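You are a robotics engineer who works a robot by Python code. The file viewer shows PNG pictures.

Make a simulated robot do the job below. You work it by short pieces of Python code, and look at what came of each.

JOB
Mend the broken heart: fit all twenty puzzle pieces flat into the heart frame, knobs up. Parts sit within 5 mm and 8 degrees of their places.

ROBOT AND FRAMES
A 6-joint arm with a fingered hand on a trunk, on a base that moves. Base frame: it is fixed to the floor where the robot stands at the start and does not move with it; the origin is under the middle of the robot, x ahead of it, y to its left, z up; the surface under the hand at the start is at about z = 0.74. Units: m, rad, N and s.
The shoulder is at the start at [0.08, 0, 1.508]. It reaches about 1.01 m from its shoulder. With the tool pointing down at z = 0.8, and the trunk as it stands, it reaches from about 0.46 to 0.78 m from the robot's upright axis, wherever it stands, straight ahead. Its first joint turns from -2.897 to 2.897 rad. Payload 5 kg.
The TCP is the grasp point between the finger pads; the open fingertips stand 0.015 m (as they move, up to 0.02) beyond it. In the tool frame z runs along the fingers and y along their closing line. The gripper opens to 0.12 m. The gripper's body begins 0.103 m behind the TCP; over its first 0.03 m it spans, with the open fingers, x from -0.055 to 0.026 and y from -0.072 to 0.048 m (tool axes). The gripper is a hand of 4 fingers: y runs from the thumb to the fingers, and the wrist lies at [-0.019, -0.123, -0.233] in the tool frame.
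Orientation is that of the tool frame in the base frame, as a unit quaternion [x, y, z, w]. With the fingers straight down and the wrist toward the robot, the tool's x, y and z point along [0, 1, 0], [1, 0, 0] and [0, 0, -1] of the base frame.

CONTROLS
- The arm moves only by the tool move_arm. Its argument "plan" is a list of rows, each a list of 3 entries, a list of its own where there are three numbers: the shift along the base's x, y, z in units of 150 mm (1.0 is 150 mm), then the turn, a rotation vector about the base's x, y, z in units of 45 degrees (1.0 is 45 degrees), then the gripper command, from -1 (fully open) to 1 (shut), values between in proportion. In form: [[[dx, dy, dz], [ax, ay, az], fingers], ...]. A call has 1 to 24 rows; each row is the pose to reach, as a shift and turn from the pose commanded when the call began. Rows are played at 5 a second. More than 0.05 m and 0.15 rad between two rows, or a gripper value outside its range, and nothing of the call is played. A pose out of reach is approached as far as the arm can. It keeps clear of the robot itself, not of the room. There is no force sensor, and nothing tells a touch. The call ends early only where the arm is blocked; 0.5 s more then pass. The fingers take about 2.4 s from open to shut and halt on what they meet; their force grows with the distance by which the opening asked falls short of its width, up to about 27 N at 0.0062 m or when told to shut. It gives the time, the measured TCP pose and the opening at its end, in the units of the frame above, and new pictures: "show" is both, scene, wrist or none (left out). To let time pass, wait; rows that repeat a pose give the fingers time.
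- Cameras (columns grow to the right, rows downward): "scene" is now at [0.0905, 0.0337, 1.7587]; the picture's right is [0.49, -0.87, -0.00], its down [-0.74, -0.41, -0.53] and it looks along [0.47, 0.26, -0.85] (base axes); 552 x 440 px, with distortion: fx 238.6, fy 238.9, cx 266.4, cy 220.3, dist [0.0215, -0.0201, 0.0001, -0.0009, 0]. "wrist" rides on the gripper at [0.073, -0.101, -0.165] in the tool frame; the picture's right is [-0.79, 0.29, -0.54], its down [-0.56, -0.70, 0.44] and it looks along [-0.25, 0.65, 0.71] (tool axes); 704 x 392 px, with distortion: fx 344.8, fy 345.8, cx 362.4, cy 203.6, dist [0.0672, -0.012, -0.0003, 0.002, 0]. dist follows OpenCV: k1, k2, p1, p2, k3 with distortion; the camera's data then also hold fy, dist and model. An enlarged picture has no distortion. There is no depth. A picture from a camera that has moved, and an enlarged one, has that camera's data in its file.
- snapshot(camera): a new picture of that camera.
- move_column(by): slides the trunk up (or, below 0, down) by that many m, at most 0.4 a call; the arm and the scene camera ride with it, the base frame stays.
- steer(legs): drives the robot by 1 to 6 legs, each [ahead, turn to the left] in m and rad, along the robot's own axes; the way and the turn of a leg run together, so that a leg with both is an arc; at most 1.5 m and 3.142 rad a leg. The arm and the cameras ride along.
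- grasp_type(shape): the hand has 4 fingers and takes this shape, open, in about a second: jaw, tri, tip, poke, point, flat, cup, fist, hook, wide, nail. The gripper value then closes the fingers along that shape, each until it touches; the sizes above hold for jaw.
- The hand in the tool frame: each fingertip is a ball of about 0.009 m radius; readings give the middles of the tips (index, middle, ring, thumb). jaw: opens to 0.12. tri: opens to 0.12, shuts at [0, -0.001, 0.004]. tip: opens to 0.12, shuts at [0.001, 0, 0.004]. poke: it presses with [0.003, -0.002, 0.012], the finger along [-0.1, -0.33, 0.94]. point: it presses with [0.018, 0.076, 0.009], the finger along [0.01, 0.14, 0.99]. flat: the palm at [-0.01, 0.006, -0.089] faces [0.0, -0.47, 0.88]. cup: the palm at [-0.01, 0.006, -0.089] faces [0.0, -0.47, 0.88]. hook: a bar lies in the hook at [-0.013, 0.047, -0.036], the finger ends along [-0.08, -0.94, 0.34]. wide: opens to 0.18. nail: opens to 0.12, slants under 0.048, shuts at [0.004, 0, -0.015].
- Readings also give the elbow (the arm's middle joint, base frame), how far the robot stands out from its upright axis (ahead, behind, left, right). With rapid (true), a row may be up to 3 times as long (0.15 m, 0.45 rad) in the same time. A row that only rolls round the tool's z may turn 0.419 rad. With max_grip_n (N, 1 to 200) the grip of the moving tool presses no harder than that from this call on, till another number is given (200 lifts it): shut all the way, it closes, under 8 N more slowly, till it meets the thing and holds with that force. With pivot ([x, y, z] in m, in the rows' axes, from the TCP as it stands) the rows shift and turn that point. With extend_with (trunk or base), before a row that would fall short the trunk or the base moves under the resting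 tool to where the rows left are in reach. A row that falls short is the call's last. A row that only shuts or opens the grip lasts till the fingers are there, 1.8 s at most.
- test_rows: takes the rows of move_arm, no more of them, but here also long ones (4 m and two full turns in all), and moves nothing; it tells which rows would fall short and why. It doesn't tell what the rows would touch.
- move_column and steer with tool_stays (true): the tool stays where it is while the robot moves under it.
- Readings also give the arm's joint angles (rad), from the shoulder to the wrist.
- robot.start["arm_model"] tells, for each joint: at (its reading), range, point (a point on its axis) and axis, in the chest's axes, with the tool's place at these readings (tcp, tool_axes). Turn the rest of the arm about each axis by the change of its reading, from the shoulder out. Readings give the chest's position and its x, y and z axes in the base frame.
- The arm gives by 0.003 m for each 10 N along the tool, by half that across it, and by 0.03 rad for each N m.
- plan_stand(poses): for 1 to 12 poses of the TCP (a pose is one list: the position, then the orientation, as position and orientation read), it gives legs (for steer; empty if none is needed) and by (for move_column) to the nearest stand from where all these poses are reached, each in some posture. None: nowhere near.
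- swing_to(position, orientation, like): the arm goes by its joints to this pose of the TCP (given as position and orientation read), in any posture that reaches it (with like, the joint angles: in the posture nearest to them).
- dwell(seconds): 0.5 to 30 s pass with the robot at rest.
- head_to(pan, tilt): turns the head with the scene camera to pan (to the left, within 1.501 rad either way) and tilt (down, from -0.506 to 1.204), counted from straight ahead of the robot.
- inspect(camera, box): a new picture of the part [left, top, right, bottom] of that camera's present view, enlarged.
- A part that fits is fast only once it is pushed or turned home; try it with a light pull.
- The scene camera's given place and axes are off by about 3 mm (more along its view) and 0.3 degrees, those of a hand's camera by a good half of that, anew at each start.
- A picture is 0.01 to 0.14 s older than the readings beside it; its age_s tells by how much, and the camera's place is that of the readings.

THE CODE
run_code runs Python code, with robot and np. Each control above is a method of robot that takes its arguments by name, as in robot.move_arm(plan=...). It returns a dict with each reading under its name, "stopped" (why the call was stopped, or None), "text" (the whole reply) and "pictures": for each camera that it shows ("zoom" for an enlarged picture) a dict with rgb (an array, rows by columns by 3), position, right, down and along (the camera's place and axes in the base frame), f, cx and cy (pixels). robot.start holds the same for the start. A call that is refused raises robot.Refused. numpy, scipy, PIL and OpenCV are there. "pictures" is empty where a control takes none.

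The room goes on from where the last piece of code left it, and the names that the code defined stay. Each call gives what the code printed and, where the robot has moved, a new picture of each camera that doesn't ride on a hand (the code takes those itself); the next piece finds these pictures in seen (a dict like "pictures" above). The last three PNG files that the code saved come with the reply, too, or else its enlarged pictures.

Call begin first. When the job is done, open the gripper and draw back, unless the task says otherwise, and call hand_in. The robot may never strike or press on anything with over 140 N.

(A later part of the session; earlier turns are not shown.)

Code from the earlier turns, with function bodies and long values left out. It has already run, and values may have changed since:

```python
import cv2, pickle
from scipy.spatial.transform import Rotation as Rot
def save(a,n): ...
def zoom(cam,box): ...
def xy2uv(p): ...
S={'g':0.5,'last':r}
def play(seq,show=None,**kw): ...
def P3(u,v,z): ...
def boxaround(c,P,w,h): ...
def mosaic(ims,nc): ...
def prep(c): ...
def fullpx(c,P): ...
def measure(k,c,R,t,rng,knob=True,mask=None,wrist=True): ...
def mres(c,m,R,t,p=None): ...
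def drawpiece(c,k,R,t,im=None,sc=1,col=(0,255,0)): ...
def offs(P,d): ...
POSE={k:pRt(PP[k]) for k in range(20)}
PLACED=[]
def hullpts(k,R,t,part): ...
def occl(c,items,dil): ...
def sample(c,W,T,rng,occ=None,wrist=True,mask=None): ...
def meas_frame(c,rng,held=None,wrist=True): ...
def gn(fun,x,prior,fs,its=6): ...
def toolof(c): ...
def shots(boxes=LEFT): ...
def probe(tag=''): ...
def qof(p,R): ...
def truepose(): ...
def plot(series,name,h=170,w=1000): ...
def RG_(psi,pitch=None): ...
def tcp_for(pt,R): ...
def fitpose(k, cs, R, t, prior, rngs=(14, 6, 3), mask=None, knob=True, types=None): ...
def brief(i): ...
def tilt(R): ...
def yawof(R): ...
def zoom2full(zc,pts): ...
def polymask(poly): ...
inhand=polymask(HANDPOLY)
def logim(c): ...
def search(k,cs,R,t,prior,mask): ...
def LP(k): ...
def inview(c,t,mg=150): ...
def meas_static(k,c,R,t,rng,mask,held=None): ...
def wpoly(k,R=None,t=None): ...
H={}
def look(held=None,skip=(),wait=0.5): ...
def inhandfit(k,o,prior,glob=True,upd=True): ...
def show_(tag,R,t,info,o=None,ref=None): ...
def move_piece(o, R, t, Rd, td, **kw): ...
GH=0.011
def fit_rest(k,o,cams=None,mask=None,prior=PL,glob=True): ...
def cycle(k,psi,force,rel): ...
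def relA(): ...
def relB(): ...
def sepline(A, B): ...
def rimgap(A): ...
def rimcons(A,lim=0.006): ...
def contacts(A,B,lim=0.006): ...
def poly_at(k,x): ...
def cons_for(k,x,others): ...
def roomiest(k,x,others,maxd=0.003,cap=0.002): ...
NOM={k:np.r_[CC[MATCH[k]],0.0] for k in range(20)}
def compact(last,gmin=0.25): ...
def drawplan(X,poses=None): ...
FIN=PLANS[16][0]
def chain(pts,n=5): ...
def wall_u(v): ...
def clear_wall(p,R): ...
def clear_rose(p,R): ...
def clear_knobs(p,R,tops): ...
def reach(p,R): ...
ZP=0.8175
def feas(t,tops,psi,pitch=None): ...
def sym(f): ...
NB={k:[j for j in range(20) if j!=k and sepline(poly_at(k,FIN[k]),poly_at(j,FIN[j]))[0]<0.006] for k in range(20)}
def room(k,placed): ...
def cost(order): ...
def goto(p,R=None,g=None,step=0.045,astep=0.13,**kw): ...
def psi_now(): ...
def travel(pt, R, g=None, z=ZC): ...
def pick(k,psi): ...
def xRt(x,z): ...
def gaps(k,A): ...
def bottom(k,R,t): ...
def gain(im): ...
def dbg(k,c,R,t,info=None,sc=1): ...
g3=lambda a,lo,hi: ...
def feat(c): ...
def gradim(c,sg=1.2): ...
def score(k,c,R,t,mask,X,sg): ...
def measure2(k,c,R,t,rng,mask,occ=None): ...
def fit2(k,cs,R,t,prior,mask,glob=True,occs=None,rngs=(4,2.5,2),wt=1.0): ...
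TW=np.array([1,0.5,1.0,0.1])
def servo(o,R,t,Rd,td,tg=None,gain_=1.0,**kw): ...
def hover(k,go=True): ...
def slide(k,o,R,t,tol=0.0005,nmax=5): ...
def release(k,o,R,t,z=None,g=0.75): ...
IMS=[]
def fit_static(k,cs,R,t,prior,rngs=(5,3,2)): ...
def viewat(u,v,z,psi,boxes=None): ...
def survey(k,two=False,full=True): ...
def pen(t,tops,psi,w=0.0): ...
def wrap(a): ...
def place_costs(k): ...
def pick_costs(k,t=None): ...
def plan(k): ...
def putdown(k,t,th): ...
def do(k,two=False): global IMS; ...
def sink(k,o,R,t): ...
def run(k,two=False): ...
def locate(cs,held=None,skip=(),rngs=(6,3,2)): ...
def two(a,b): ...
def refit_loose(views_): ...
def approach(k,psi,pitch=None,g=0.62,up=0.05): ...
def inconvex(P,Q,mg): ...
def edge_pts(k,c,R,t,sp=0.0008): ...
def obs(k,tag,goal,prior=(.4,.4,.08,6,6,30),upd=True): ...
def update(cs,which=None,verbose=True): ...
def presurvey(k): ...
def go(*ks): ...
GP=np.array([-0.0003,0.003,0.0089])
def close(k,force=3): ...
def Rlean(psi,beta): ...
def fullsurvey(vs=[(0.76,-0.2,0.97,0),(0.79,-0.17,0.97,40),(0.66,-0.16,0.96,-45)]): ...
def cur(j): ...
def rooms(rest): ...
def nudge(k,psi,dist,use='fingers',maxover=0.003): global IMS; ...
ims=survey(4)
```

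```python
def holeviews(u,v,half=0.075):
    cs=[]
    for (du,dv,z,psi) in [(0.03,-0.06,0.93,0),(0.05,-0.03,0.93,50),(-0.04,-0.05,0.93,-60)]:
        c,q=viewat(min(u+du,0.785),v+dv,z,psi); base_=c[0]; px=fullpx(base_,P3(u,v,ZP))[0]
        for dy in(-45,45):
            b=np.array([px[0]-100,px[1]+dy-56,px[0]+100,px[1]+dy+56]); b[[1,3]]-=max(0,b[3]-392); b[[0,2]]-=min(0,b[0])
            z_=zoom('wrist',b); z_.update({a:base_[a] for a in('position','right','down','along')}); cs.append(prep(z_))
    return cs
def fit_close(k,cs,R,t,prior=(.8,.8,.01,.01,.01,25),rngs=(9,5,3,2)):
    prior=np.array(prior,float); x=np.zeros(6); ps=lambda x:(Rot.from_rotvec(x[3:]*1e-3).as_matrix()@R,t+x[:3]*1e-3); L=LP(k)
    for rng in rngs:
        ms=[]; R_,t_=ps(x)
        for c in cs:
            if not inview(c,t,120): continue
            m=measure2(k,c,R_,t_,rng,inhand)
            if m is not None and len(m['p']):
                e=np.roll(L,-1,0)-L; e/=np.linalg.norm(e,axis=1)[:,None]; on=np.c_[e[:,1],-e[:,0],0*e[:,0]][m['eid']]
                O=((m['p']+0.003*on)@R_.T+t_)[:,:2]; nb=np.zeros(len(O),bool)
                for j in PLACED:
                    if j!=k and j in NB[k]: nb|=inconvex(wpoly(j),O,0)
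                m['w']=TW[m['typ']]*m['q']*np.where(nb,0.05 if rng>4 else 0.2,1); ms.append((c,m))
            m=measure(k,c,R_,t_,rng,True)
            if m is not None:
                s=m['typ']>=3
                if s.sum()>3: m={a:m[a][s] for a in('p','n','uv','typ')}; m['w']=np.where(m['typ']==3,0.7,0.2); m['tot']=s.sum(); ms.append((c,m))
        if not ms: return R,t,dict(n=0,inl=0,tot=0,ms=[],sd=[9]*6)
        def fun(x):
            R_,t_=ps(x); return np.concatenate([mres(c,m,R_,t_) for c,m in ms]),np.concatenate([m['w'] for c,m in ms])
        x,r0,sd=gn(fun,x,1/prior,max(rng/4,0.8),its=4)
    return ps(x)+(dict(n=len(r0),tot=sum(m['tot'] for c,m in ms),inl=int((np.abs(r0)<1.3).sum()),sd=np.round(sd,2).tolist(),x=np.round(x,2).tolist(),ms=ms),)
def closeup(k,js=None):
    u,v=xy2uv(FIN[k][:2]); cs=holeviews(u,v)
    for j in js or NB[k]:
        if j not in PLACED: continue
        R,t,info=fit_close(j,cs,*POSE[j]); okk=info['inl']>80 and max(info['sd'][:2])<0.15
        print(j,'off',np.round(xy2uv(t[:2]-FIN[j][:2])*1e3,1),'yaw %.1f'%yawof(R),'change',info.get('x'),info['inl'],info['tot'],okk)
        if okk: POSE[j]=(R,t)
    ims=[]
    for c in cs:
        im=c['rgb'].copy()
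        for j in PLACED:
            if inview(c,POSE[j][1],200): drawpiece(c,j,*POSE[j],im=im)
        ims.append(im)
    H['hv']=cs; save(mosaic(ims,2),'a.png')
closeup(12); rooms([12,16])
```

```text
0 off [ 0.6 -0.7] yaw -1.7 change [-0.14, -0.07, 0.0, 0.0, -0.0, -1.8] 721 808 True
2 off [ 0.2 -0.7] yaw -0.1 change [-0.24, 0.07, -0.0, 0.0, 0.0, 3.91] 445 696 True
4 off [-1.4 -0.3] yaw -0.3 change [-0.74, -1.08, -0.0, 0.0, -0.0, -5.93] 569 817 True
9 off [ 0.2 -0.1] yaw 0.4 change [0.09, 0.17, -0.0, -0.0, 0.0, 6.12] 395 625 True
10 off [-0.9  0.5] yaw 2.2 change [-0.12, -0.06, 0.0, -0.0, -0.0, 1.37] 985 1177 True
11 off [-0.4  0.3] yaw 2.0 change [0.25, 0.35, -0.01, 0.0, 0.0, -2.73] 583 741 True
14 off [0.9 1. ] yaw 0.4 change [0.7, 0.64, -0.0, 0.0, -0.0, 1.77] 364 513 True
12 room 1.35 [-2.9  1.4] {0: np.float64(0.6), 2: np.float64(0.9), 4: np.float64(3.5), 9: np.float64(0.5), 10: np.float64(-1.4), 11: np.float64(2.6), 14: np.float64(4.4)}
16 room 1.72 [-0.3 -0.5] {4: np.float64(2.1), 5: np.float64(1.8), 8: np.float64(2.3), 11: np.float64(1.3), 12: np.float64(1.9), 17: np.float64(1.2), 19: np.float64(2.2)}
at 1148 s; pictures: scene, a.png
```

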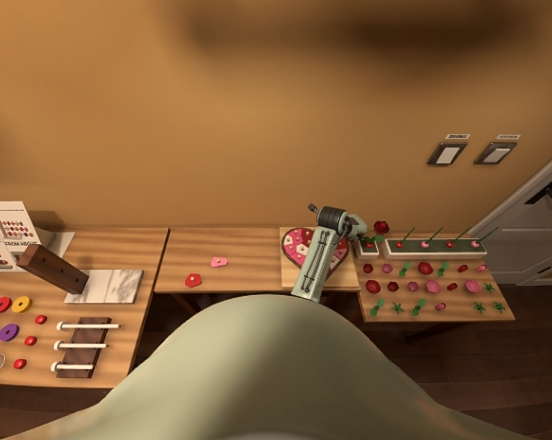

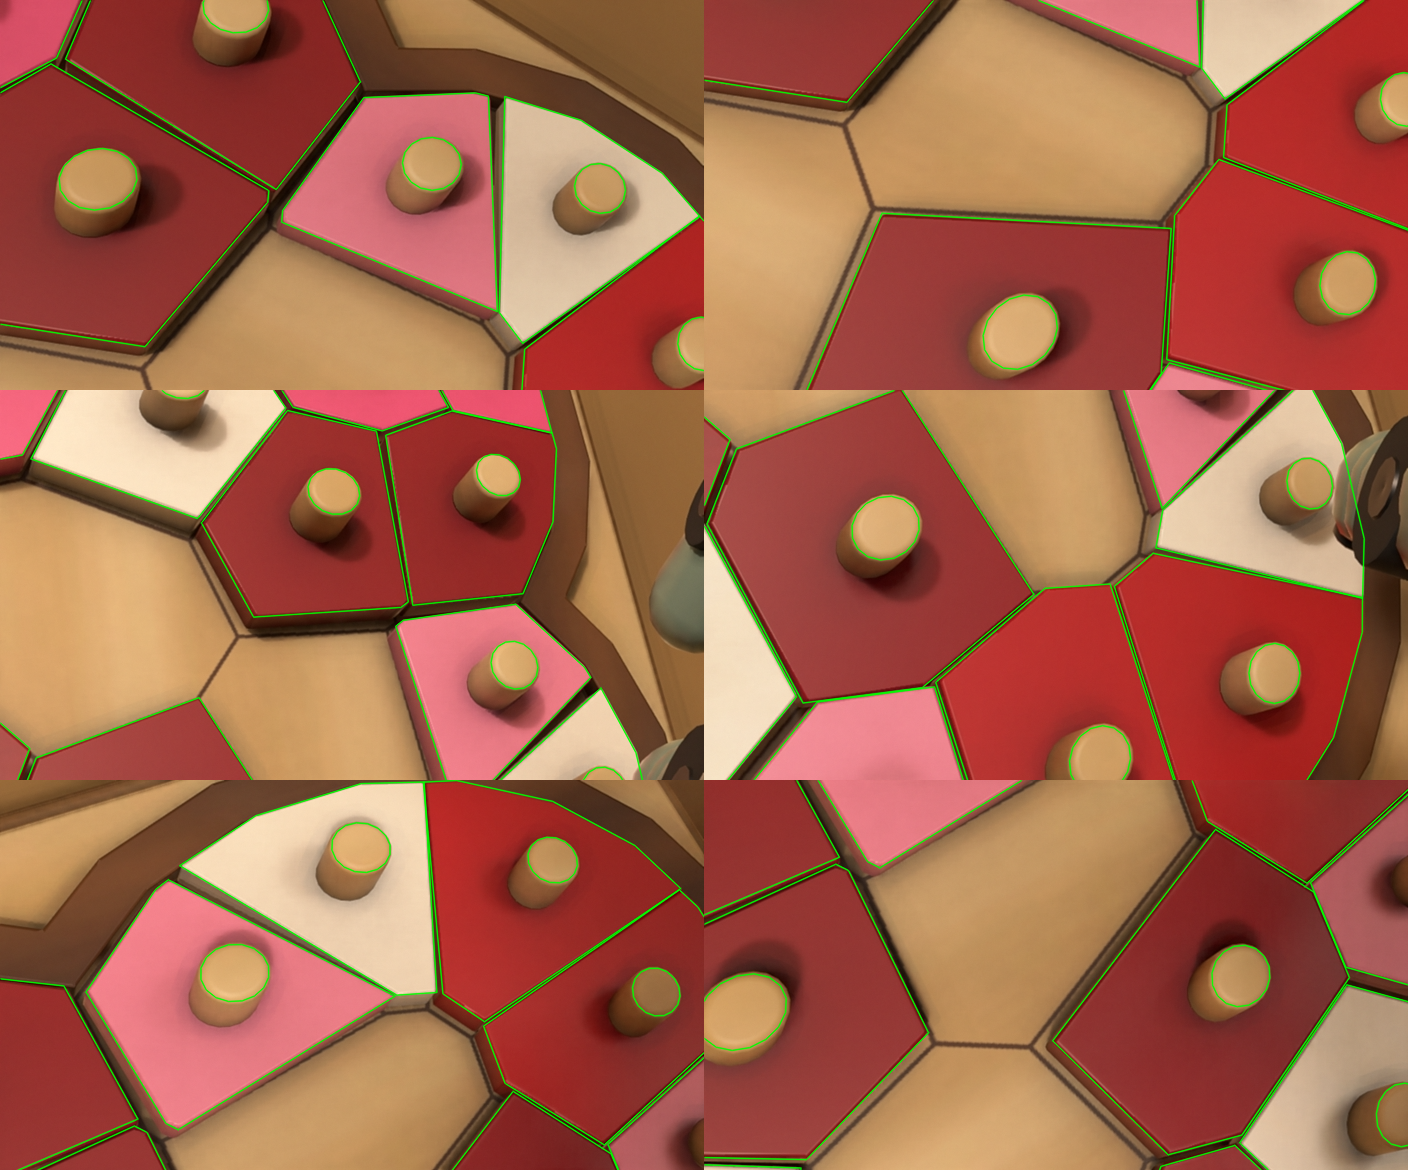

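```python
def sink(k,o,R,t):
    x=H['x']
    for it in range(12):
        gm=min(gaps(k,bottom(k,R,t)[:,:2]).values()); Rd,td=xRt(x,max(t[2]-0.0018,ZP+0.005))
        if gm<0.75: td[2]=max(t[2],ZP+0.0088) if t[2]>ZP+0.0075 else t[2]; servo(o,R,t,Rd,td)
        else: goto(S['p']+[0,0,td[2]-t[2]])
        o,R,t,info,e=obs(k,'enter z%.1f'%((td[2]-ZP)*1e3),(Rd,td))
        if np.abs(tilt(R)).max()>2.5: IMS.append(dbg(k,o['cs'][0],R,t,info)); raise RuntimeError('tilted')
        if t[2]<ZP+0.0066: break
    else: raise RuntimeError('did not enter')
    Rd,td=xRt(x,ZP+0.0035)
    goto(S['p']+[0,0,td[2]-t[2]],step=0.002)
    o,R,t,info,e=obs(k,'in',(Rd,td)); IMS.append(dbg(k,o['cs'][0],R,t,info))
    if t[2]>ZP+0.0058 or np.abs(tilt(R)).max()>3: raise RuntimeError('not in')
    return o,R,t
print(np.round(place_costs(12),1))
run(12)
```

```text
[1.0e+09 1.0e+09 2.6e+00 2.2e+00 2.0e+00 1.7e+00 1.4e+00 1.2e+00 1.0e+00
 8.0e-01 6.0e-01 5.0e-01 8.0e-01 2.7e+00 4.7e+00 6.3e+00 7.4e+00 8.2e+00
 8.5e+00 8.1e+00 7.1e+00 5.5e+00 3.8e+00 3.6e+00 5.6e+00 7.6e+00 9.1e+00
 9.8e+00 1.0e+01 9.6e+00 8.6e+00 7.2e+00 5.4e+00 3.5e+00 2.9e+00 1.0e+09
 1.0e+09 1.0e+09 1.0e+09 1.0e+09 1.0e+09 1.0e+09 1.0e+09]
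piece 12 turn 11 direct [  1.8 -55.  -43.8] best place -45 0.5
pick 12 uvz [677.3  289.68 805.47] yaw -11.55 tilt [-0.  0.] inl 345/348 sd [0.03, 0.03, 0.01, 0.01, 0.01, 1.92] cam n0 md0.00 sd1.00
   grasp error [-0.56 -0.59  1.69]
closed w0.0048 uvz [679.08 290.21 805.69] yaw -11.24 tilt [-0.18  0.35] inl 154/160 sd [0.07, 0.11, 0.21, 6.54, 8.18, 4.56] cam n0 md0.00 sd1.00
   tips [0.0112, 0.0111, 0.0057] [-0.011, 0.0101, 0.0049] [-0.0004, -0.0119, 0.0036] in tool [-0.39  3.66 21.4 ]
lifted uvz [677.48 289.64 819.05] yaw -10.89 tilt [-0.29  0.07] inl 154/160 sd [0.07, 0.09, 0.17, 6.35, 7.97, 4.48] cam n0 md0.00 sd1.00
  room 1.35 [-3.16  0.6   0.  ]
  psi -44.4
  high err [-2.   1.9  0. ] yaw 0.71 tilt [ 0.2 -0.5] max 3.21 | {'rim': 38.1, 2: 6.1, 9: 3.3, 14: 9.2, 4: 0.0, 0: 6.2, 11: -0.3, 10: 3.4} | fit 148/161 slip [ 0.2  0.   0.   0.2  0.4 -0.7] cam 1142/0.22
  hover err [0.8 0.8 1.5] yaw 0.18 tilt [-0.3 -0. ] max 1.24 | {'rim': 35.0, 2: 3.8, 9: 2.4, 14: 6.2, 4: 2.3, 0: 3.3, 11: 0.6, 10: 0.5} | fit 150/161 slip [ 0.   0.  -0.   0.   0.1 -0. ] cam 995/0.20
  hover err [-0.1 -0.3  0.1] yaw 0.12 tilt [-0.2 -0.2] max 0.37 | {'rim': 35.9, 2: 3.2, 9: 1.2, 14: 7.1, 4: 1.1, 0: 3.7, 11: 1.7, 10: 1.5} | fit 146/161 slip [ 0.  -0.  -0.   0.1  0.1  0.1] cam 1011/0.21
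  enter z8.3 err [ 0.3 -0.4  0.6] yaw 0.16 tilt [-0.2 -0.3] max 0.58 | {'rim': 35.5, 2: 3.0, 9: 1.2, 14: 6.8, 4: 1.5, 0: 3.3, 11: 1.7, 10: 1.1} | fit 131/161 slip [ 0.2  0.2 -0.   0.1  0.  -0. ] cam 991/0.21
  enter z7.1 err [-0.5 -0.4 -0.7] yaw 0.44 tilt [-0.2 -0.5] max 0.89 | {'rim': 36.5, 2: 3.3, 9: 1.1, 14: 7.8, 4: 0.6, 0: 4.0, 11: 1.9, 10: 2.1} | fit 142/161 slip [ 0.1  0.  -0.   0.1  0.1 -0.2] cam 1051/0.21
  in err [-0.4 -1.4  1. ] yaw 0.43 tilt [-0.2 -0.6] max 1.58 | {'rim': 36.4, 2: 2.4, 9: 0.2, 14: 7.7, 4: 0.3, 0: 3.5, 11: 2.8, 10: 2.0} | fit 141/161 slip [ 0.1  0.1 -0.   0.2  0.1 -0. ] cam 1020/0.21
  slide err [-0.4 -0.6 -1.5] yaw 0.77 tilt [ 0.1 -0.5] max 1.13 | {'rim': 33.8, 2: 0.5, 9: 0.1, 14: 5.1, 4: 2.5, 0: 0.5, 11: 3.4, 10: -0.6} | fit 109/118 slip [-0.5 -0.   0.   0.1 -0.3 -0.9] cam 856/0.22
  slide err [-0.6  0.3  0.6] yaw -0.06 tilt [ 0.2 -0.4] max 0.79 | {'rim': 33.6, 2: 1.5, 9: 0.8, 14: 4.8, 4: 3.0, 0: 1.4, 11: 2.2, 10: -0.8} | fit 114/119 slip [-0.1 -0.   0.   0.  -0.2 -0.2] cam 849/0.22
  down err [-0.4  0.1 -0.5] yaw -0.33 tilt [ 0.4 -0.1] max 0.61 | {'rim': 33.2, 2: 1.2, 9: 0.5, 14: 4.5, 4: 3.0, 0: 1.1, 11: 2.3, 10: -1.2} | fit 111/118 slip [-0.   0.1  0.  -0.1 -0.2  0.3] cam 830/0.22
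  opened 0.0136 [0.0125, 0.017, 0.0053] [-0.0113, 0.0172, 0.0055] [-0.0001, -0.0177, 0.0041]
  survey (1470, np.float64(0.51), np.float64(0.23)) 2: off [ 0.  -1.2] yaw -1.1 moved 0.6 fit 110/119; 9: off [ 0.2 -0.5] yaw 0.3 moved 0.4 fit 106/131; 3: off [-0.7 -0.5] yaw -0.3 moved 0.4 fit 92/92; 14: off [0.5 0.7] yaw -0.9 moved 0.6 fit 132/174; 4: off [-1.1  0.3] yaw -0.3 moved 0.7 fit 96/116; 11: off [-0.6  0.1] yaw 1.7 moved 0.3 fit 101/167; 10: off [0.4 0.5] yaw 0.8 moved 1.3 fit 185/186; 12: off [-0.4  0.9] yaw -1.3 moved 0.1 fit 180/182 | free fit dz 0.01 tilt [1.23 0.28] {'rim': 32.8, 2: 2.3, 9: 1.5, 14: 3.9, 4: 2.3, 0: 2.0, 11: 1.1, 10: 0.2}
at 1186 s; pictures: scene, a.png
```

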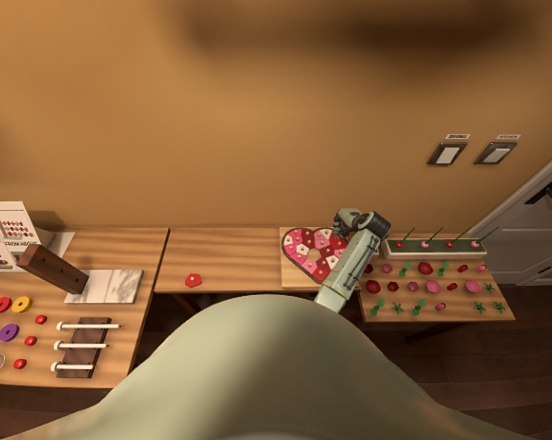

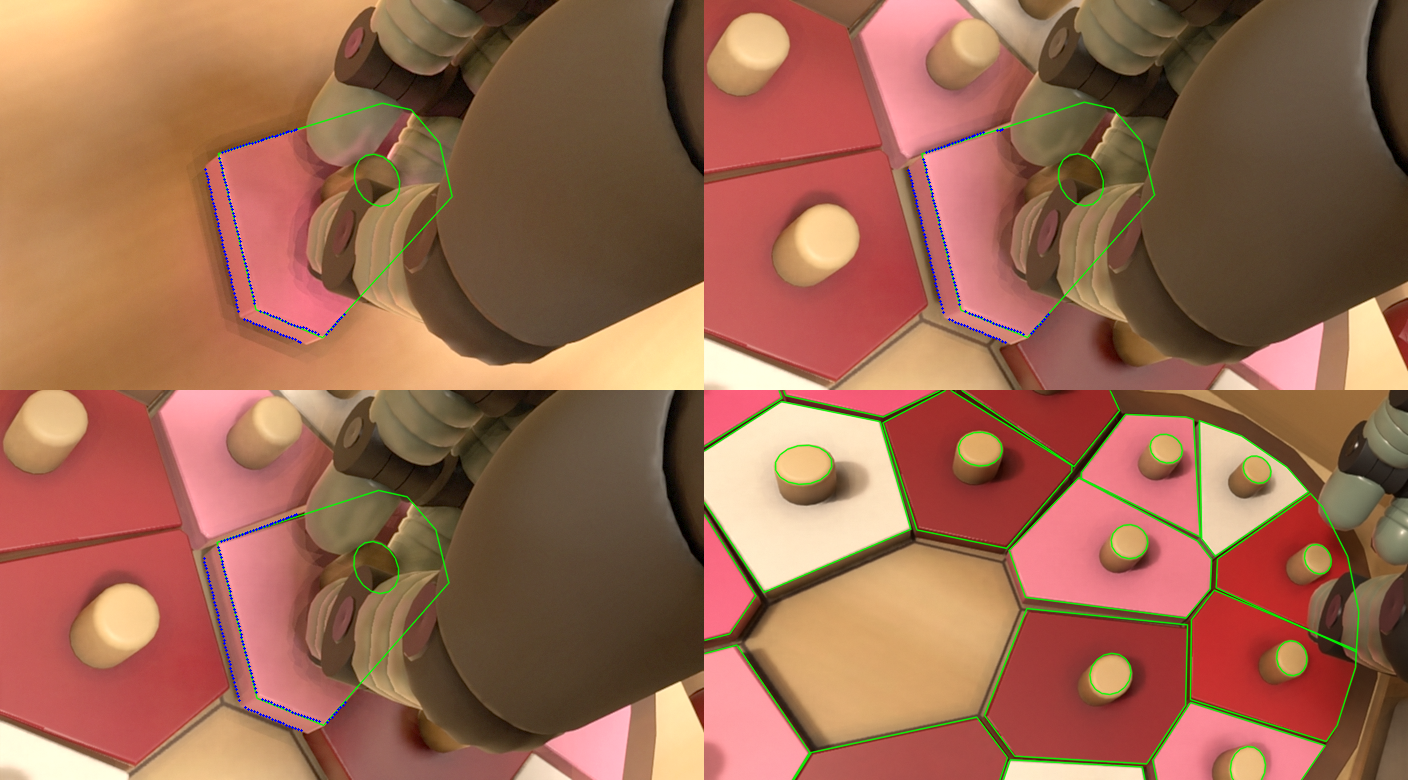

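```python
_ms0=meas_static
def meas_static(k,c,R,t,rng,mask,held=None):
    if k in (4,8,11,14) and k in PLACED: return None
    return _ms0(k,c,R,t,rng,mask,held)
closeup(16); rooms([16])
```

```text
4 off [-1.7 -0.5] yaw -0.8 change [-0.38, -0.9, 0.0, 0.0, -0.0, -8.78] 709 882 True
5 off [-0.5 -0.6] yaw -0.4 change [-0.21, -0.27, -0.0, -0.0, -0.0, 2.98] 349 420 True
8 off [-0.4 -0.6] yaw 0.0 change [0.4, -0.51, -0.0, -0.0, 0.0, -3.54] 474 625 True
11 off [-0.4  0.1] yaw 2.2 change [0.2, 0.06, 0.0, -0.0, 0.0, 5.05] 615 873 True
12 off [-0.3  0.7] yaw -1.4 change [0.17, -0.18, -0.0, -0.0, 0.0, 1.91] 824 1028 True
17 off [-1.3  0.2] yaw 0.9 change [0.08, -0.09, -0.0, -0.0, 0.0, 2.53] 733 824 True
19 off [-1.4 -0.3] yaw -0.6 change [0.13, -0.25, 0.0, -0.0, 0.0, -10.82] 346 482 True
16 room 1.56 [-0.5 -0.1] {4: np.float64(2.1), 5: np.float64(2.0), 8: np.float64(2.5), 11: np.float64(1.3), 12: np.float64(1.2), 17: np.float64(1.2), 19: np.float64(1.9)}
at 1194 s; pictures: scene, a.png
```

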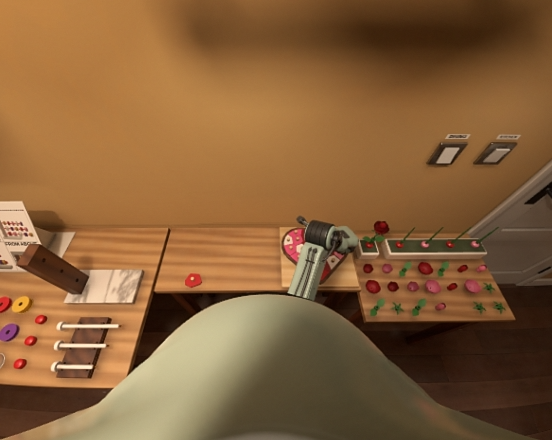

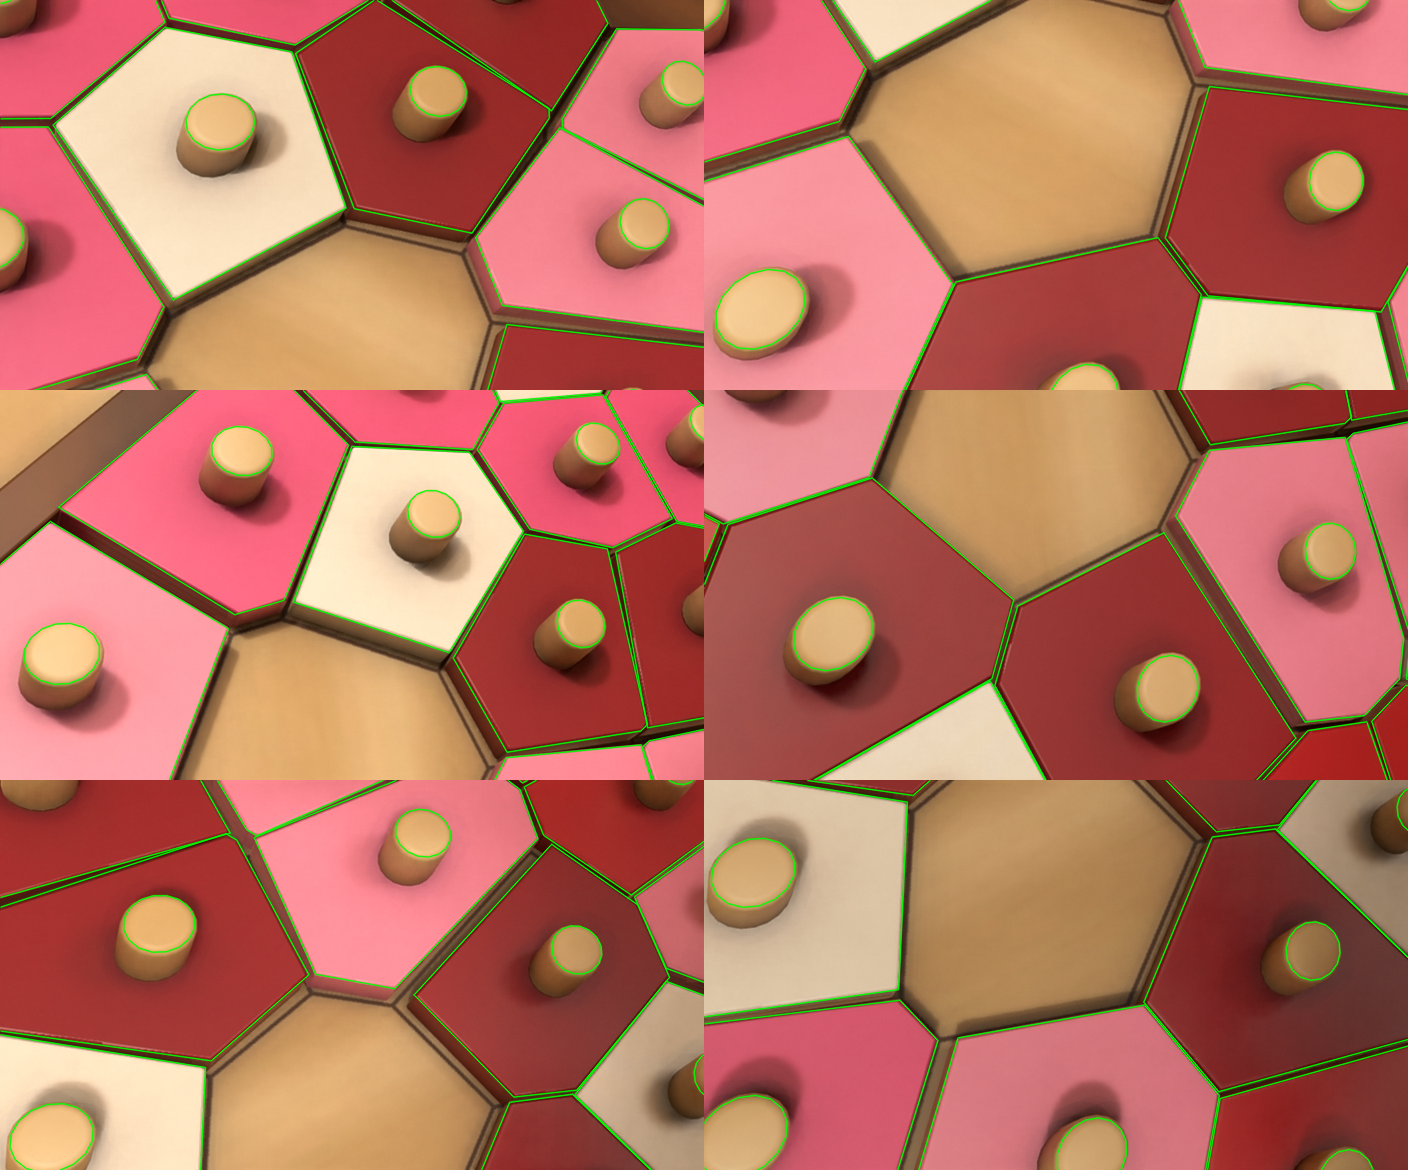

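```python
FIN[16]=roomiest(16,FIN[16],{j:wpoly(j) for j in PLACED},0.004,0.0025)[0]
run(16)
```

```text
piece 16 turn -139 direct [  1.8  90.  -48.6] best place -10 0.0
pick 16 uvz [597.87 381.91 805.47] yaw 138.78 tilt [ 0. -0.] inl 274/378 sd [0.03, 0.03, 0.01, 0.01, 0.01, 1.99] cam n0 md0.00 sd1.00
   grasp error [ 0.6  -0.67 -0.14]
closed w0.0043 uvz [597.98 380.95 805.46] yaw 138.20 tilt [3.38 0.77] inl 224/231 sd [0.04, 0.1, 0.21, 5.03, 6.67, 2.42] cam n0 md0.00 sd1.00
   tips [0.0121, 0.0089, 0.0051] [-0.0114, 0.0099, 0.0038] [0.0, -0.0134, 0.0027] in tool [ 0.11  2.64 19.79]
lifted uvz [599.99 379.65 820.5 ] yaw 138.18 tilt [3.87 0.34] inl 226/231 sd [0.04, 0.09, 0.18, 4.99, 6.44, 2.38] cam n0 md0.00 sd1.00
  room 1.56 [0. 0. 0.]
  psi -48.2
  high err [-1.9  0.9 -1.5] yaw 1.07 tilt [4.2 1. ] max 3.10 | {'rim': 39.4, 8: 0.4, 5: -1.3, 4: 3.2, 19: 0.6, 17: 2.3, 11: 4.1, 12: 3.9} | fit 230/231 slip [-0.4  0.   0.2  2.  -3.5 -1.2] cam 1526/0.21
  hover err [-0.8 -0.9  3.1] yaw -2.26 tilt [-0.   0.7] max 2.58 | {'rim': 42.3, 8: 0.1, 5: 0.9, 4: 1.2, 19: 2.4, 17: 2.0, 11: 2.7, 12: 1.5} | fit 172/231 slip [ 0.1  0.2  0.  -0.9 -0.4  2.1] cam 1459/0.20
  hover err [0.3 0.8 0.4] yaw -0.08 tilt [-0.1  1.3] max 0.76 | {'rim': 41.6, 8: 2.7, 5: 1.6, 4: 2.8, 19: 1.3, 17: 0.8, 11: 1.4, 12: 1.8} | fit 172/231 slip [-0.   0.1  0.  -0.5 -0.3  0. ] cam 1394/0.20
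  hover err [ 0.3 -0.4  0. ] yaw 0.06 tilt [-0.2  0.8] max 0.68 | {'rim': 42.5, 8: 2.0, 5: 2.1, 4: 1.5, 19: 2.5, 17: 1.9, 11: 1.6, 12: 0.9} | fit 181/231 slip [-0.   0.   0.  -0.4 -0.2 -0. ] cam 1418/0.20
  hover err [-0.6 -0.2 -0.2] yaw 1.51 tilt [-0.1  0.2] max 1.50 | {'rim': 41.4, 8: 1.0, 5: 0.6, 4: 1.7, 19: 2.0, 17: 2.2, 11: 2.6, 12: 1.8} | fit 203/232 slip [ 0.2  0.   0.  -0.2  0.4 -1.4] cam 1414/0.19
  hover err [ 0.5 -0.2 -0.4] yaw 0.21 tilt [-0.4  0.3] max 0.74 | {'rim': 42.4, 8: 2.3, 5: 2.1, 4: 1.7, 19: 2.3, 17: 1.6, 11: 1.4, 12: 0.9} | fit 208/232 slip [-0.   0.   0.  -0.2  0.3 -0.1] cam 1340/0.21
  hover err [-0.5  0.7  0.1] yaw 0.32 tilt [-0.8  0.3] max 0.90 | {'rim': 41.1, 8: 2.1, 5: 0.9, 4: 2.8, 19: 1.2, 17: 1.3, 11: 2.0, 12: 2.2} | fit 210/232 slip [ 0.   0.   0.  -0.2  0.2 -0.1] cam 1382/0.21
  enter z8.3 err [ 0.6  0.5 -0.1] yaw 0.61 tilt [-0.9  0.3] max 1.22 | {'rim': 41.9, 8: 2.8, 5: 1.9, 4: 2.3, 19: 1.6, 17: 1.0, 11: 1.0, 12: 1.2} | fit 192/218 slip [-0.   0.   0.  -0.1  0.  -0.2] cam 1359/0.20
  enter z6.4 err [ 0.5  0.5 -0.1] yaw 0.53 tilt [-1.   0.5] max 1.10 | {'rim': 41.9, 8: 2.7, 5: 1.8, 4: 2.3, 19: 1.6, 17: 1.0, 11: 1.1, 12: 1.3} | fit 159/174 slip [-0.1  0.   0.  -0.2 -0.1  0. ] cam 1320/0.20
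  in err [0.5 0.5 0.4] yaw 0.68 tilt [-1.   0.5] max 1.15 | {'rim': 41.9, 8: 2.6, 5: 1.8, 4: 2.2, 19: 1.6, 17: 1.1, 11: 1.2, 12: 1.2} | fit 134/141 slip [ 0.  -0.  -0.  -0.1  0.  -0.1] cam 1317/0.20
  slide err [0.1 0.4 0.1] yaw -0.42 tilt [-0.5  0.5] max 0.63 | {'rim': 41.8, 8: 2.3, 5: 1.6, 4: 2.6, 19: 1.5, 17: 1.0, 11: 1.5, 12: 1.7} | fit 120/133 slip [ 0. -0. -0.  0.  0.  0.] cam 1294/0.20
  down err [-0.9  0.2  0.1] yaw -0.28 tilt [-0.1  0.4] max 1.00 | {'rim': 41.2, 8: 1.4, 5: 0.8, 4: 2.5, 19: 1.6, 17: 1.7, 11: 2.6, 12: 2.3} | fit 126/134 slip [-0.2  0.1  0.   0.2 -0.2 -0.1] cam 1322/0.20
  opened 0.0152 [0.0118, 0.0164, 0.005] [-0.0113, 0.0164, 0.0055] [-0.0001, -0.017, 0.0026]
  survey (1618, np.float64(0.26), np.float64(0.23)) 16: off [-1.1  0.9] yaw -0.4 moved 0.3 fit 128/187 | free fit dz -2.49 tilt [-0.35  0.22] {'rim': 40.5, 8: 1.6, 5: 0.4, 4: 3.4, 19: 0.9, 17: 1.2, 11: 2.6, 12: 2.9}
at 1235 s; pictures: scene, a.png
```

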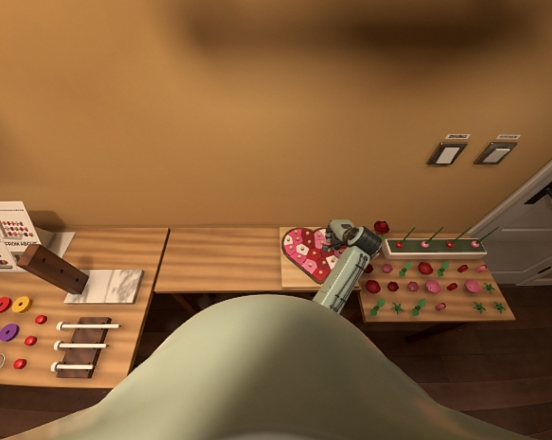

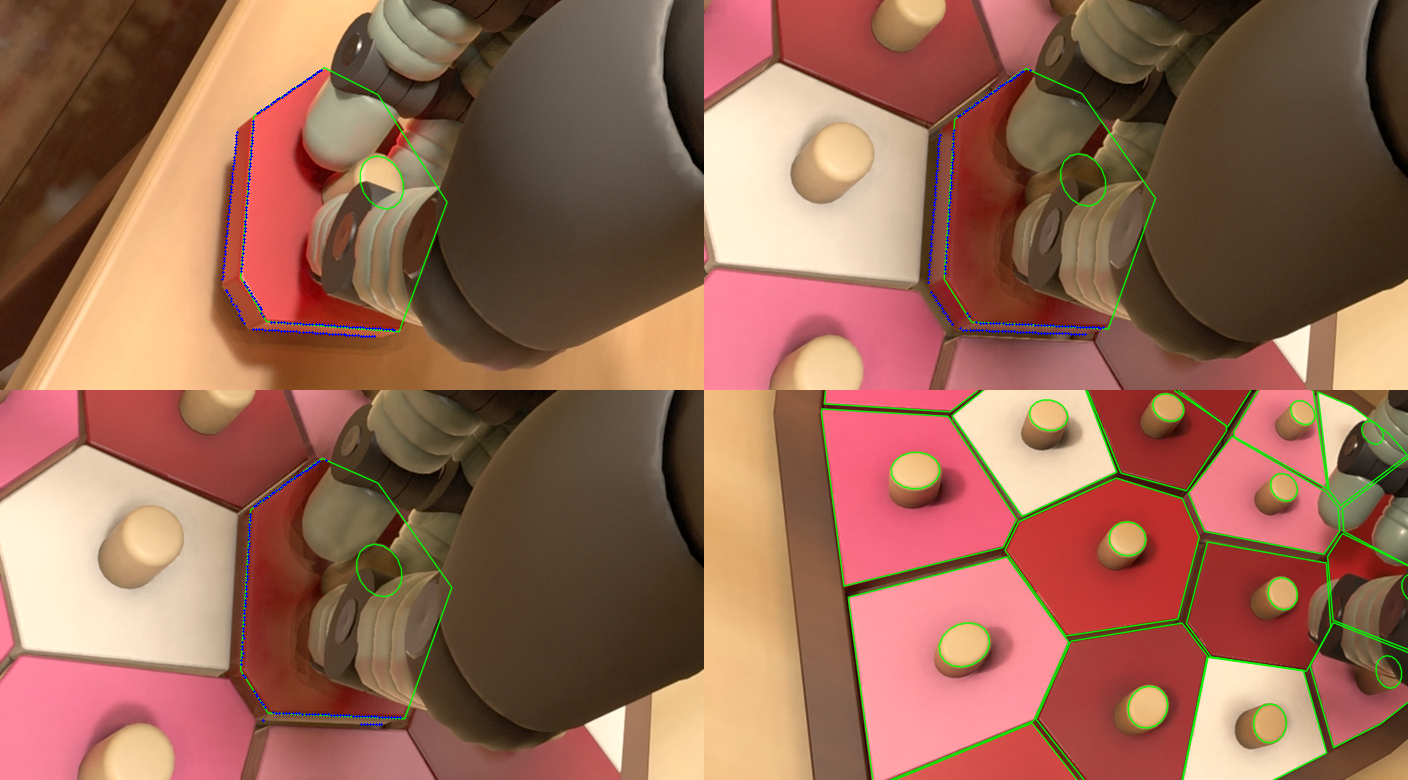

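```python
allc=[]
for (u,v,z,psi) in [(0.74,-0.22,1.0,0),(0.785,-0.17,1.0,50),(0.66,-0.2,1.0,-50),(0.70,-0.12,0.98,-20)]:
    c,q=viewat(u,v,z,psi); print(q); b0=c[0]
    for bx in (0,170):
        for by in (90,185,282):
            z_=zoom('wrist',[bx,by,bx+196,by+110]); z_.update({a:b0[a] for a in('position','right','down','along')}); allc.append(prep(z_))
rows=[]
for j in range(20):
    R,t,info=fit_close(j,allc,*POSE[j],prior=(1,1,.01,.01,.01,25),rngs=(7,4,2.5)); POSE[j]=(R,t)
    R,t,info=fit_close(j,allc,R,t,prior=(1,1,2,60,60,25),rngs=(7,4,2.5))
    d=xy2uv(t[:2]-NOM[j][:2])*1e3; rows.append((np.linalg.norm(d),abs(yawof(R)),(t[2]-ZP)*1e3,np.linalg.norm(tilt(R))))
    print('%2d off %.1f mm %s turn %.1f dz %.2f tilt %.1f  fit %d/%d'%(j,rows[-1][0],np.round(d,1),yawof(R),rows[-1][2],rows[-1][3],info['inl'],info['tot']))
print('worst',np.abs(rows).max(0).round(2))
travel(P3(0.62,0.25,0.8),RG_(0),z=0.98)
sc=robot.head_to(pan=-0.25,tilt=1.0)['pictures']['scene']; z=zoom('scene',boxaround(sc,P3(0.72,-0.115,0.815),92,73))
save(cv2.resize(z['rgb'],None,fx=2,fy=2,interpolation=cv2.INTER_CUBIC),'a.png')
```

```text
(1878, np.float64(0.32), np.float64(0.3))
(2104, np.float64(0.25), np.float64(0.28))
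(1573, np.float64(0.25), np.float64(0.3))
(1777, np.float64(0.19), np.float64(0.28))
 0 off 2.0 mm [ 0.6 -1.9] turn -1.8 dz 0.01 tilt 0.4  fit 1123/1168
 1 off 1.0 mm [0.9 0.3] turn 0.7 dz 0.12 tilt 1.0  fit 824/937
 2 off 1.3 mm [ 0.2 -1.3] turn -0.4 dz -0.32 tilt 0.5  fit 819/1065
 3 off 1.3 mm [ 0.4 -1.2] turn -0.3 dz 0.23 tilt 0.6  fit 636/664
 4 off 2.5 mm [-2.  -1.6] turn -0.6 dz 0.63 tilt 1.0  fit 1166/1397
 5 off 1.7 mm [-1.4 -0.9] turn -0.2 dz -0.05 tilt 0.3  fit 464/723
 6 off 1.7 mm [1.1 1.3] turn -0.4 dz 0.00 tilt 0.4  fit 683/864
 7 off 1.7 mm [0.7 1.6] turn -0.2 dz 0.51 tilt 0.8  fit 762/1029
 8 off 1.1 mm [-1.  -0.5] turn -0.0 dz -0.56 tilt 1.2  fit 623/902
 9 off 0.8 mm [ 0.2 -0.8] turn -0.8 dz 0.50 tilt 0.4  fit 525/816
10 off 1.4 mm [ 0.6 -1.2] turn 0.6 dz 0.24 tilt 0.2  fit 952/1081
11 off 1.5 mm [0.4 1.5] turn 2.1 dz 0.61 tilt 1.6  fit 765/1123
12 off 0.6 mm [0.6 0.1] turn -1.6 dz 0.12 tilt 1.9  fit 1801/1962
13 off 1.2 mm [-1.1 -0.4] turn 0.6 dz -0.36 tilt 4.9  fit 115/170
14 off 1.7 mm [1.4 1. ] turn 0.3 dz -0.63 tilt 0.3  fit 977/1222
15 off 1.1 mm [0.3 1. ] turn -0.7 dz -0.15 tilt 1.1  fit 670/758
16 off 1.5 mm [-1.3  0.8] turn -0.2 dz 0.18 tilt 0.3  fit 1071/1325
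17 off 1.1 mm [0.2 1.1] turn 0.9 dz -0.20 tilt 0.4  fit 1102/1200
18 off 1.7 mm [-1.7  0.3] turn -0.3 dz 0.26 tilt 1.3  fit 770/854
19 off 0.9 mm [-0.1  0.9] turn -0.0 dz 0.47 tilt 1.5  fit 692/845
worst [2.5  2.07 0.63 4.86]
at 1250 s; pictures: scene, a.png
```

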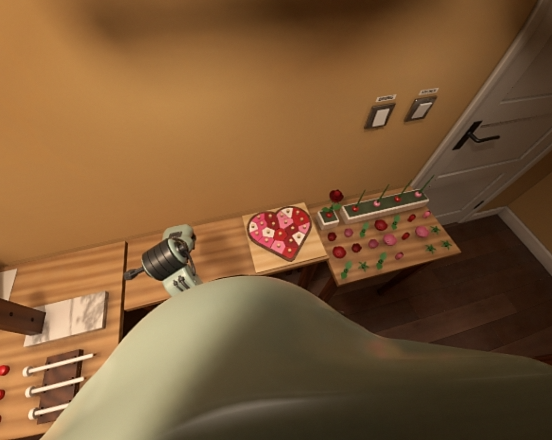

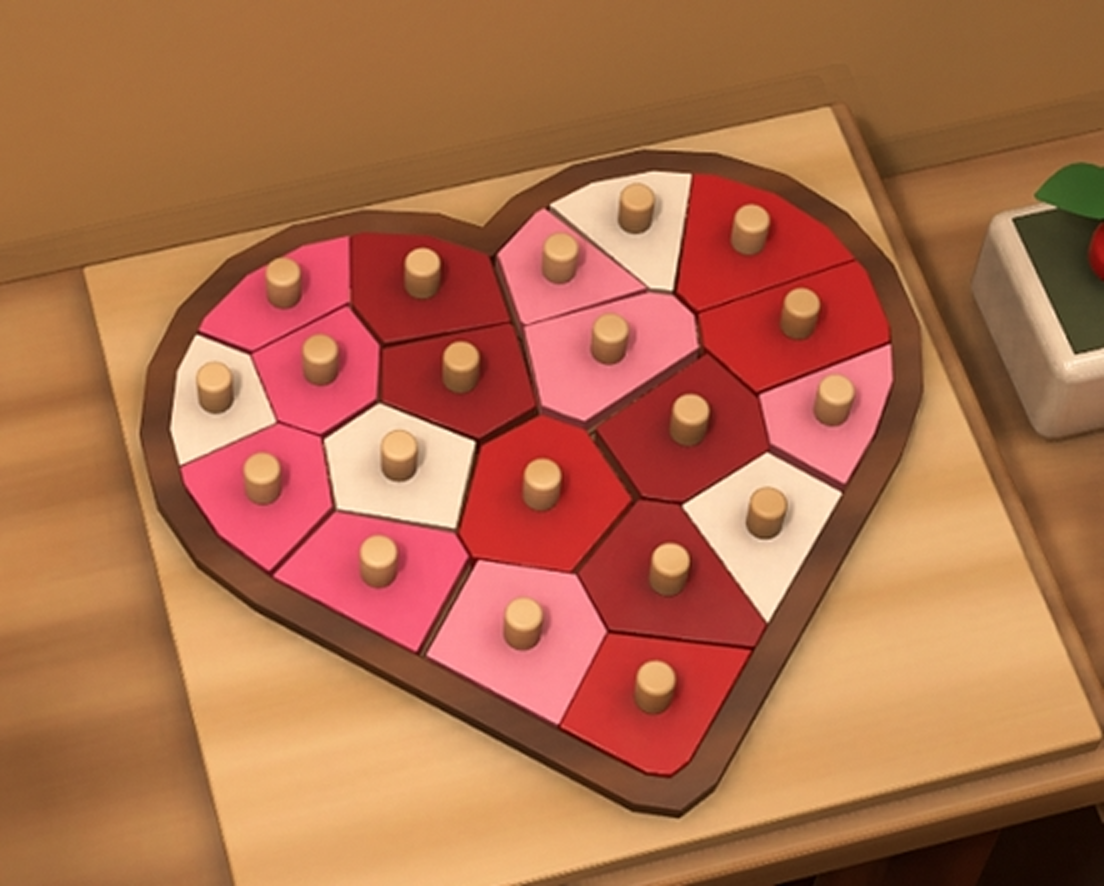

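```python
travel(P3(0.68,-0.12,0.8),RG_(0),z=0.93)
u,v=xy2uv(POSE[13][1]); cs=[]
for (du,dv,z,psi) in [(0.0,-0.06,0.91,0),(0.05,-0.03,0.90,30),(-0.03,-0.04,0.90,-45)]:
    c,q=viewat(u+du,v+dv,z,psi); b0=c[0]; px=fullpx(b0,POSE[13][1])[0]; b=np.array([px[0]-110,px[1]-62,px[0]+110,px[1]+62]); b[[1,3]]-=max(0,b[3]-392)
    z_=zoom('wrist',b); z_.update({a:b0[a] for a in('position','right','down','along')}); cs.append(prep(z_))
R,t,info=fit_close(13,cs,*POSE[13],prior=(1,1,2,60,60,25)); print('13 off',np.round(xy2uv(t[:2]-NOM[13][:2])*1e3,1),'turn %.1f dz %.2f'%(yawof(R),(t[2]-ZP)*1e3),tilt(R),info['inl'],info['tot'])
save(mosaic([c['rgb'] for c in cs],2),'b.png')
goto(S['p']+[0,0,0.06]); goto(P3(0.64,0.25,1.02),RG_(0))
r=play([(S['p'],S['R'],-1.0)],max_grip_n=200); r=robot.dwell(seconds=3.0); print(r['width'],r['position'])
sc=robot.head_to(pan=-0.25,tilt=1.0)['pictures']['scene']; z=zoom('scene',boxaround(sc,P3(0.72,-0.3,0.8),200,160))
save(cv2.resize(z['rgb'],None,fx=2,fy=2,interpolation=cv2.INTER_CUBIC),'a.png')
```

```text
13 off [-1.1 -0.7] turn 0.1 dz -0.38 [-0.12  0.01] 522 737
0.1144 [0.5487, 0.4117, 1.0191]
at 1269 s; pictures: scene, b.png, a.png
```

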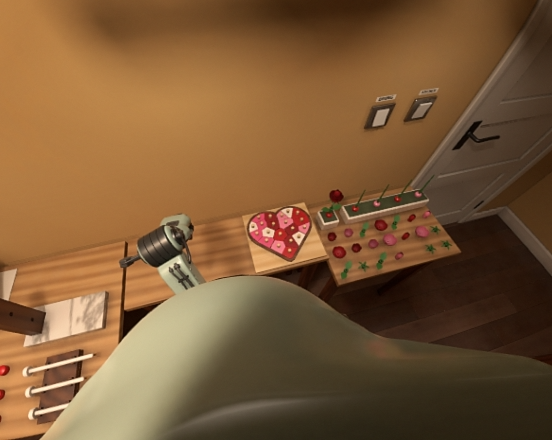

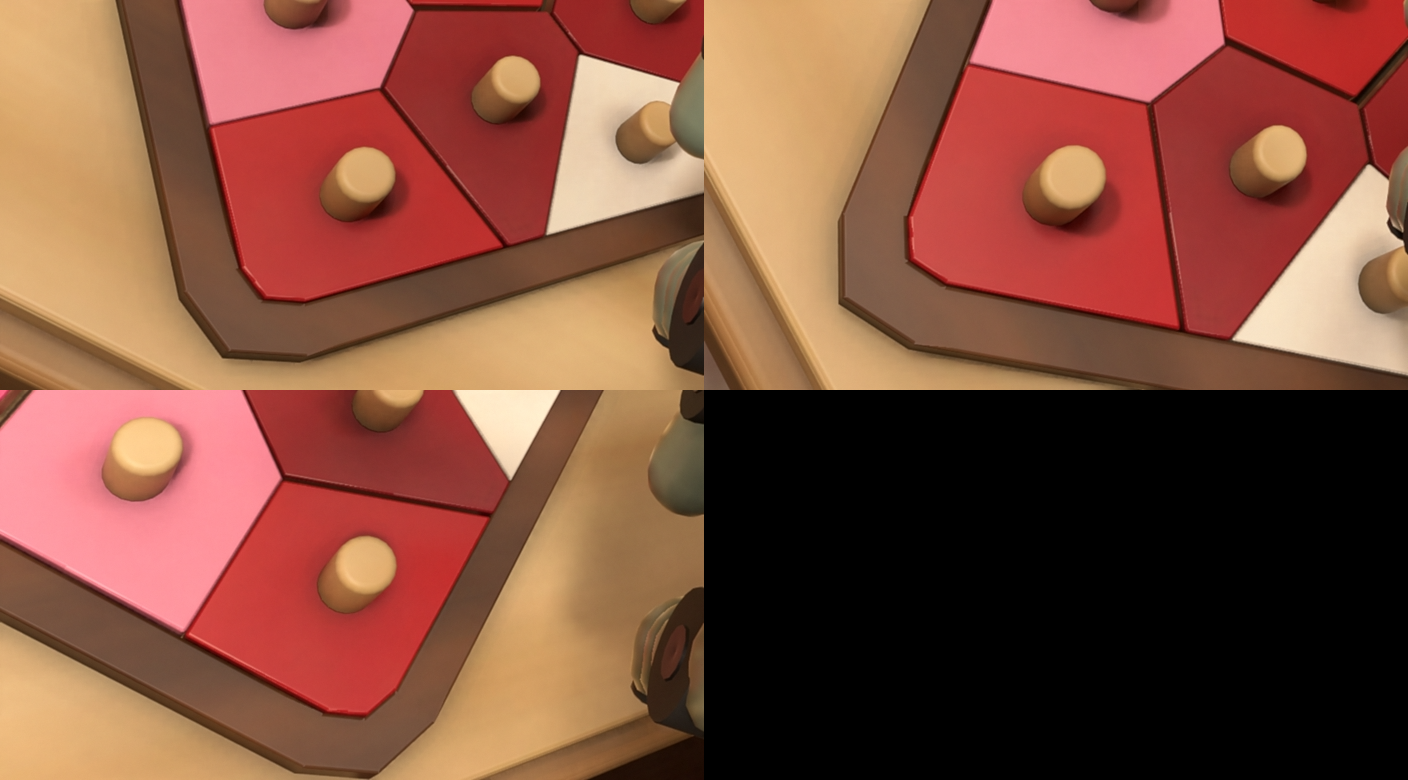

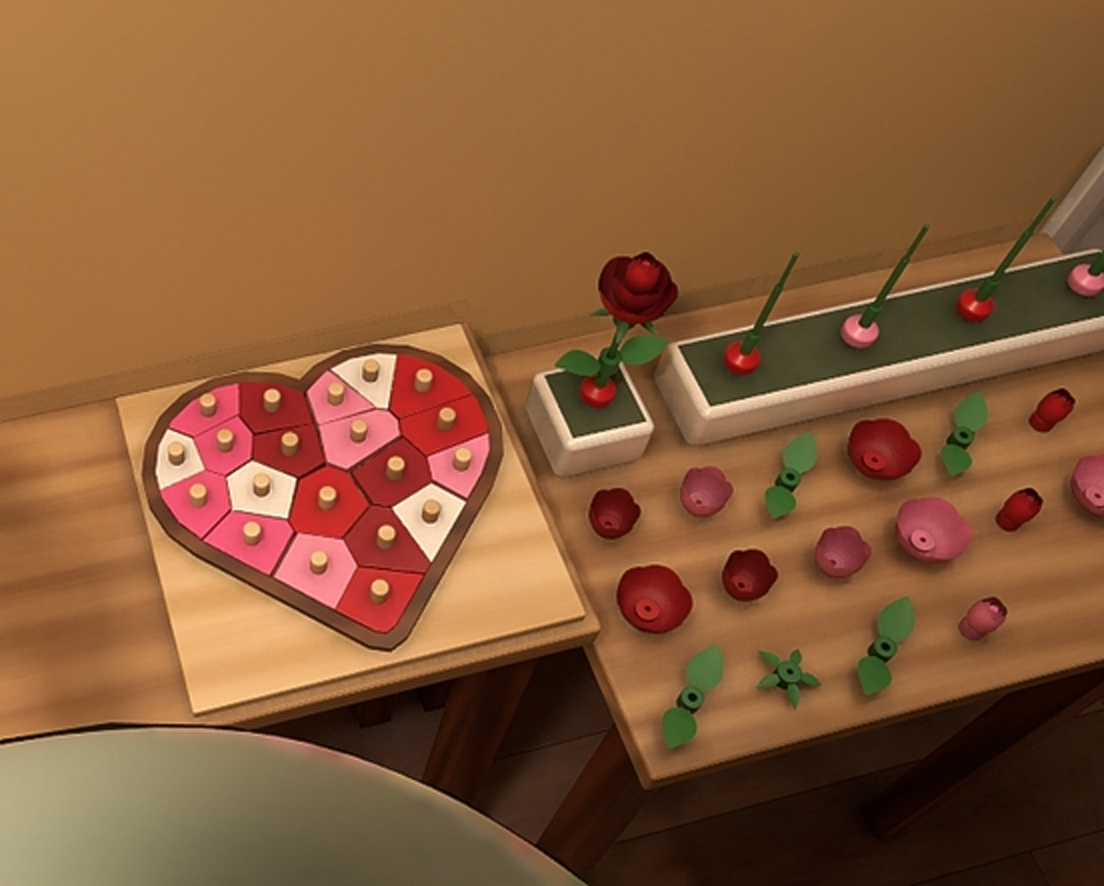

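Request:
hand_in()

```text
Handed in.
```

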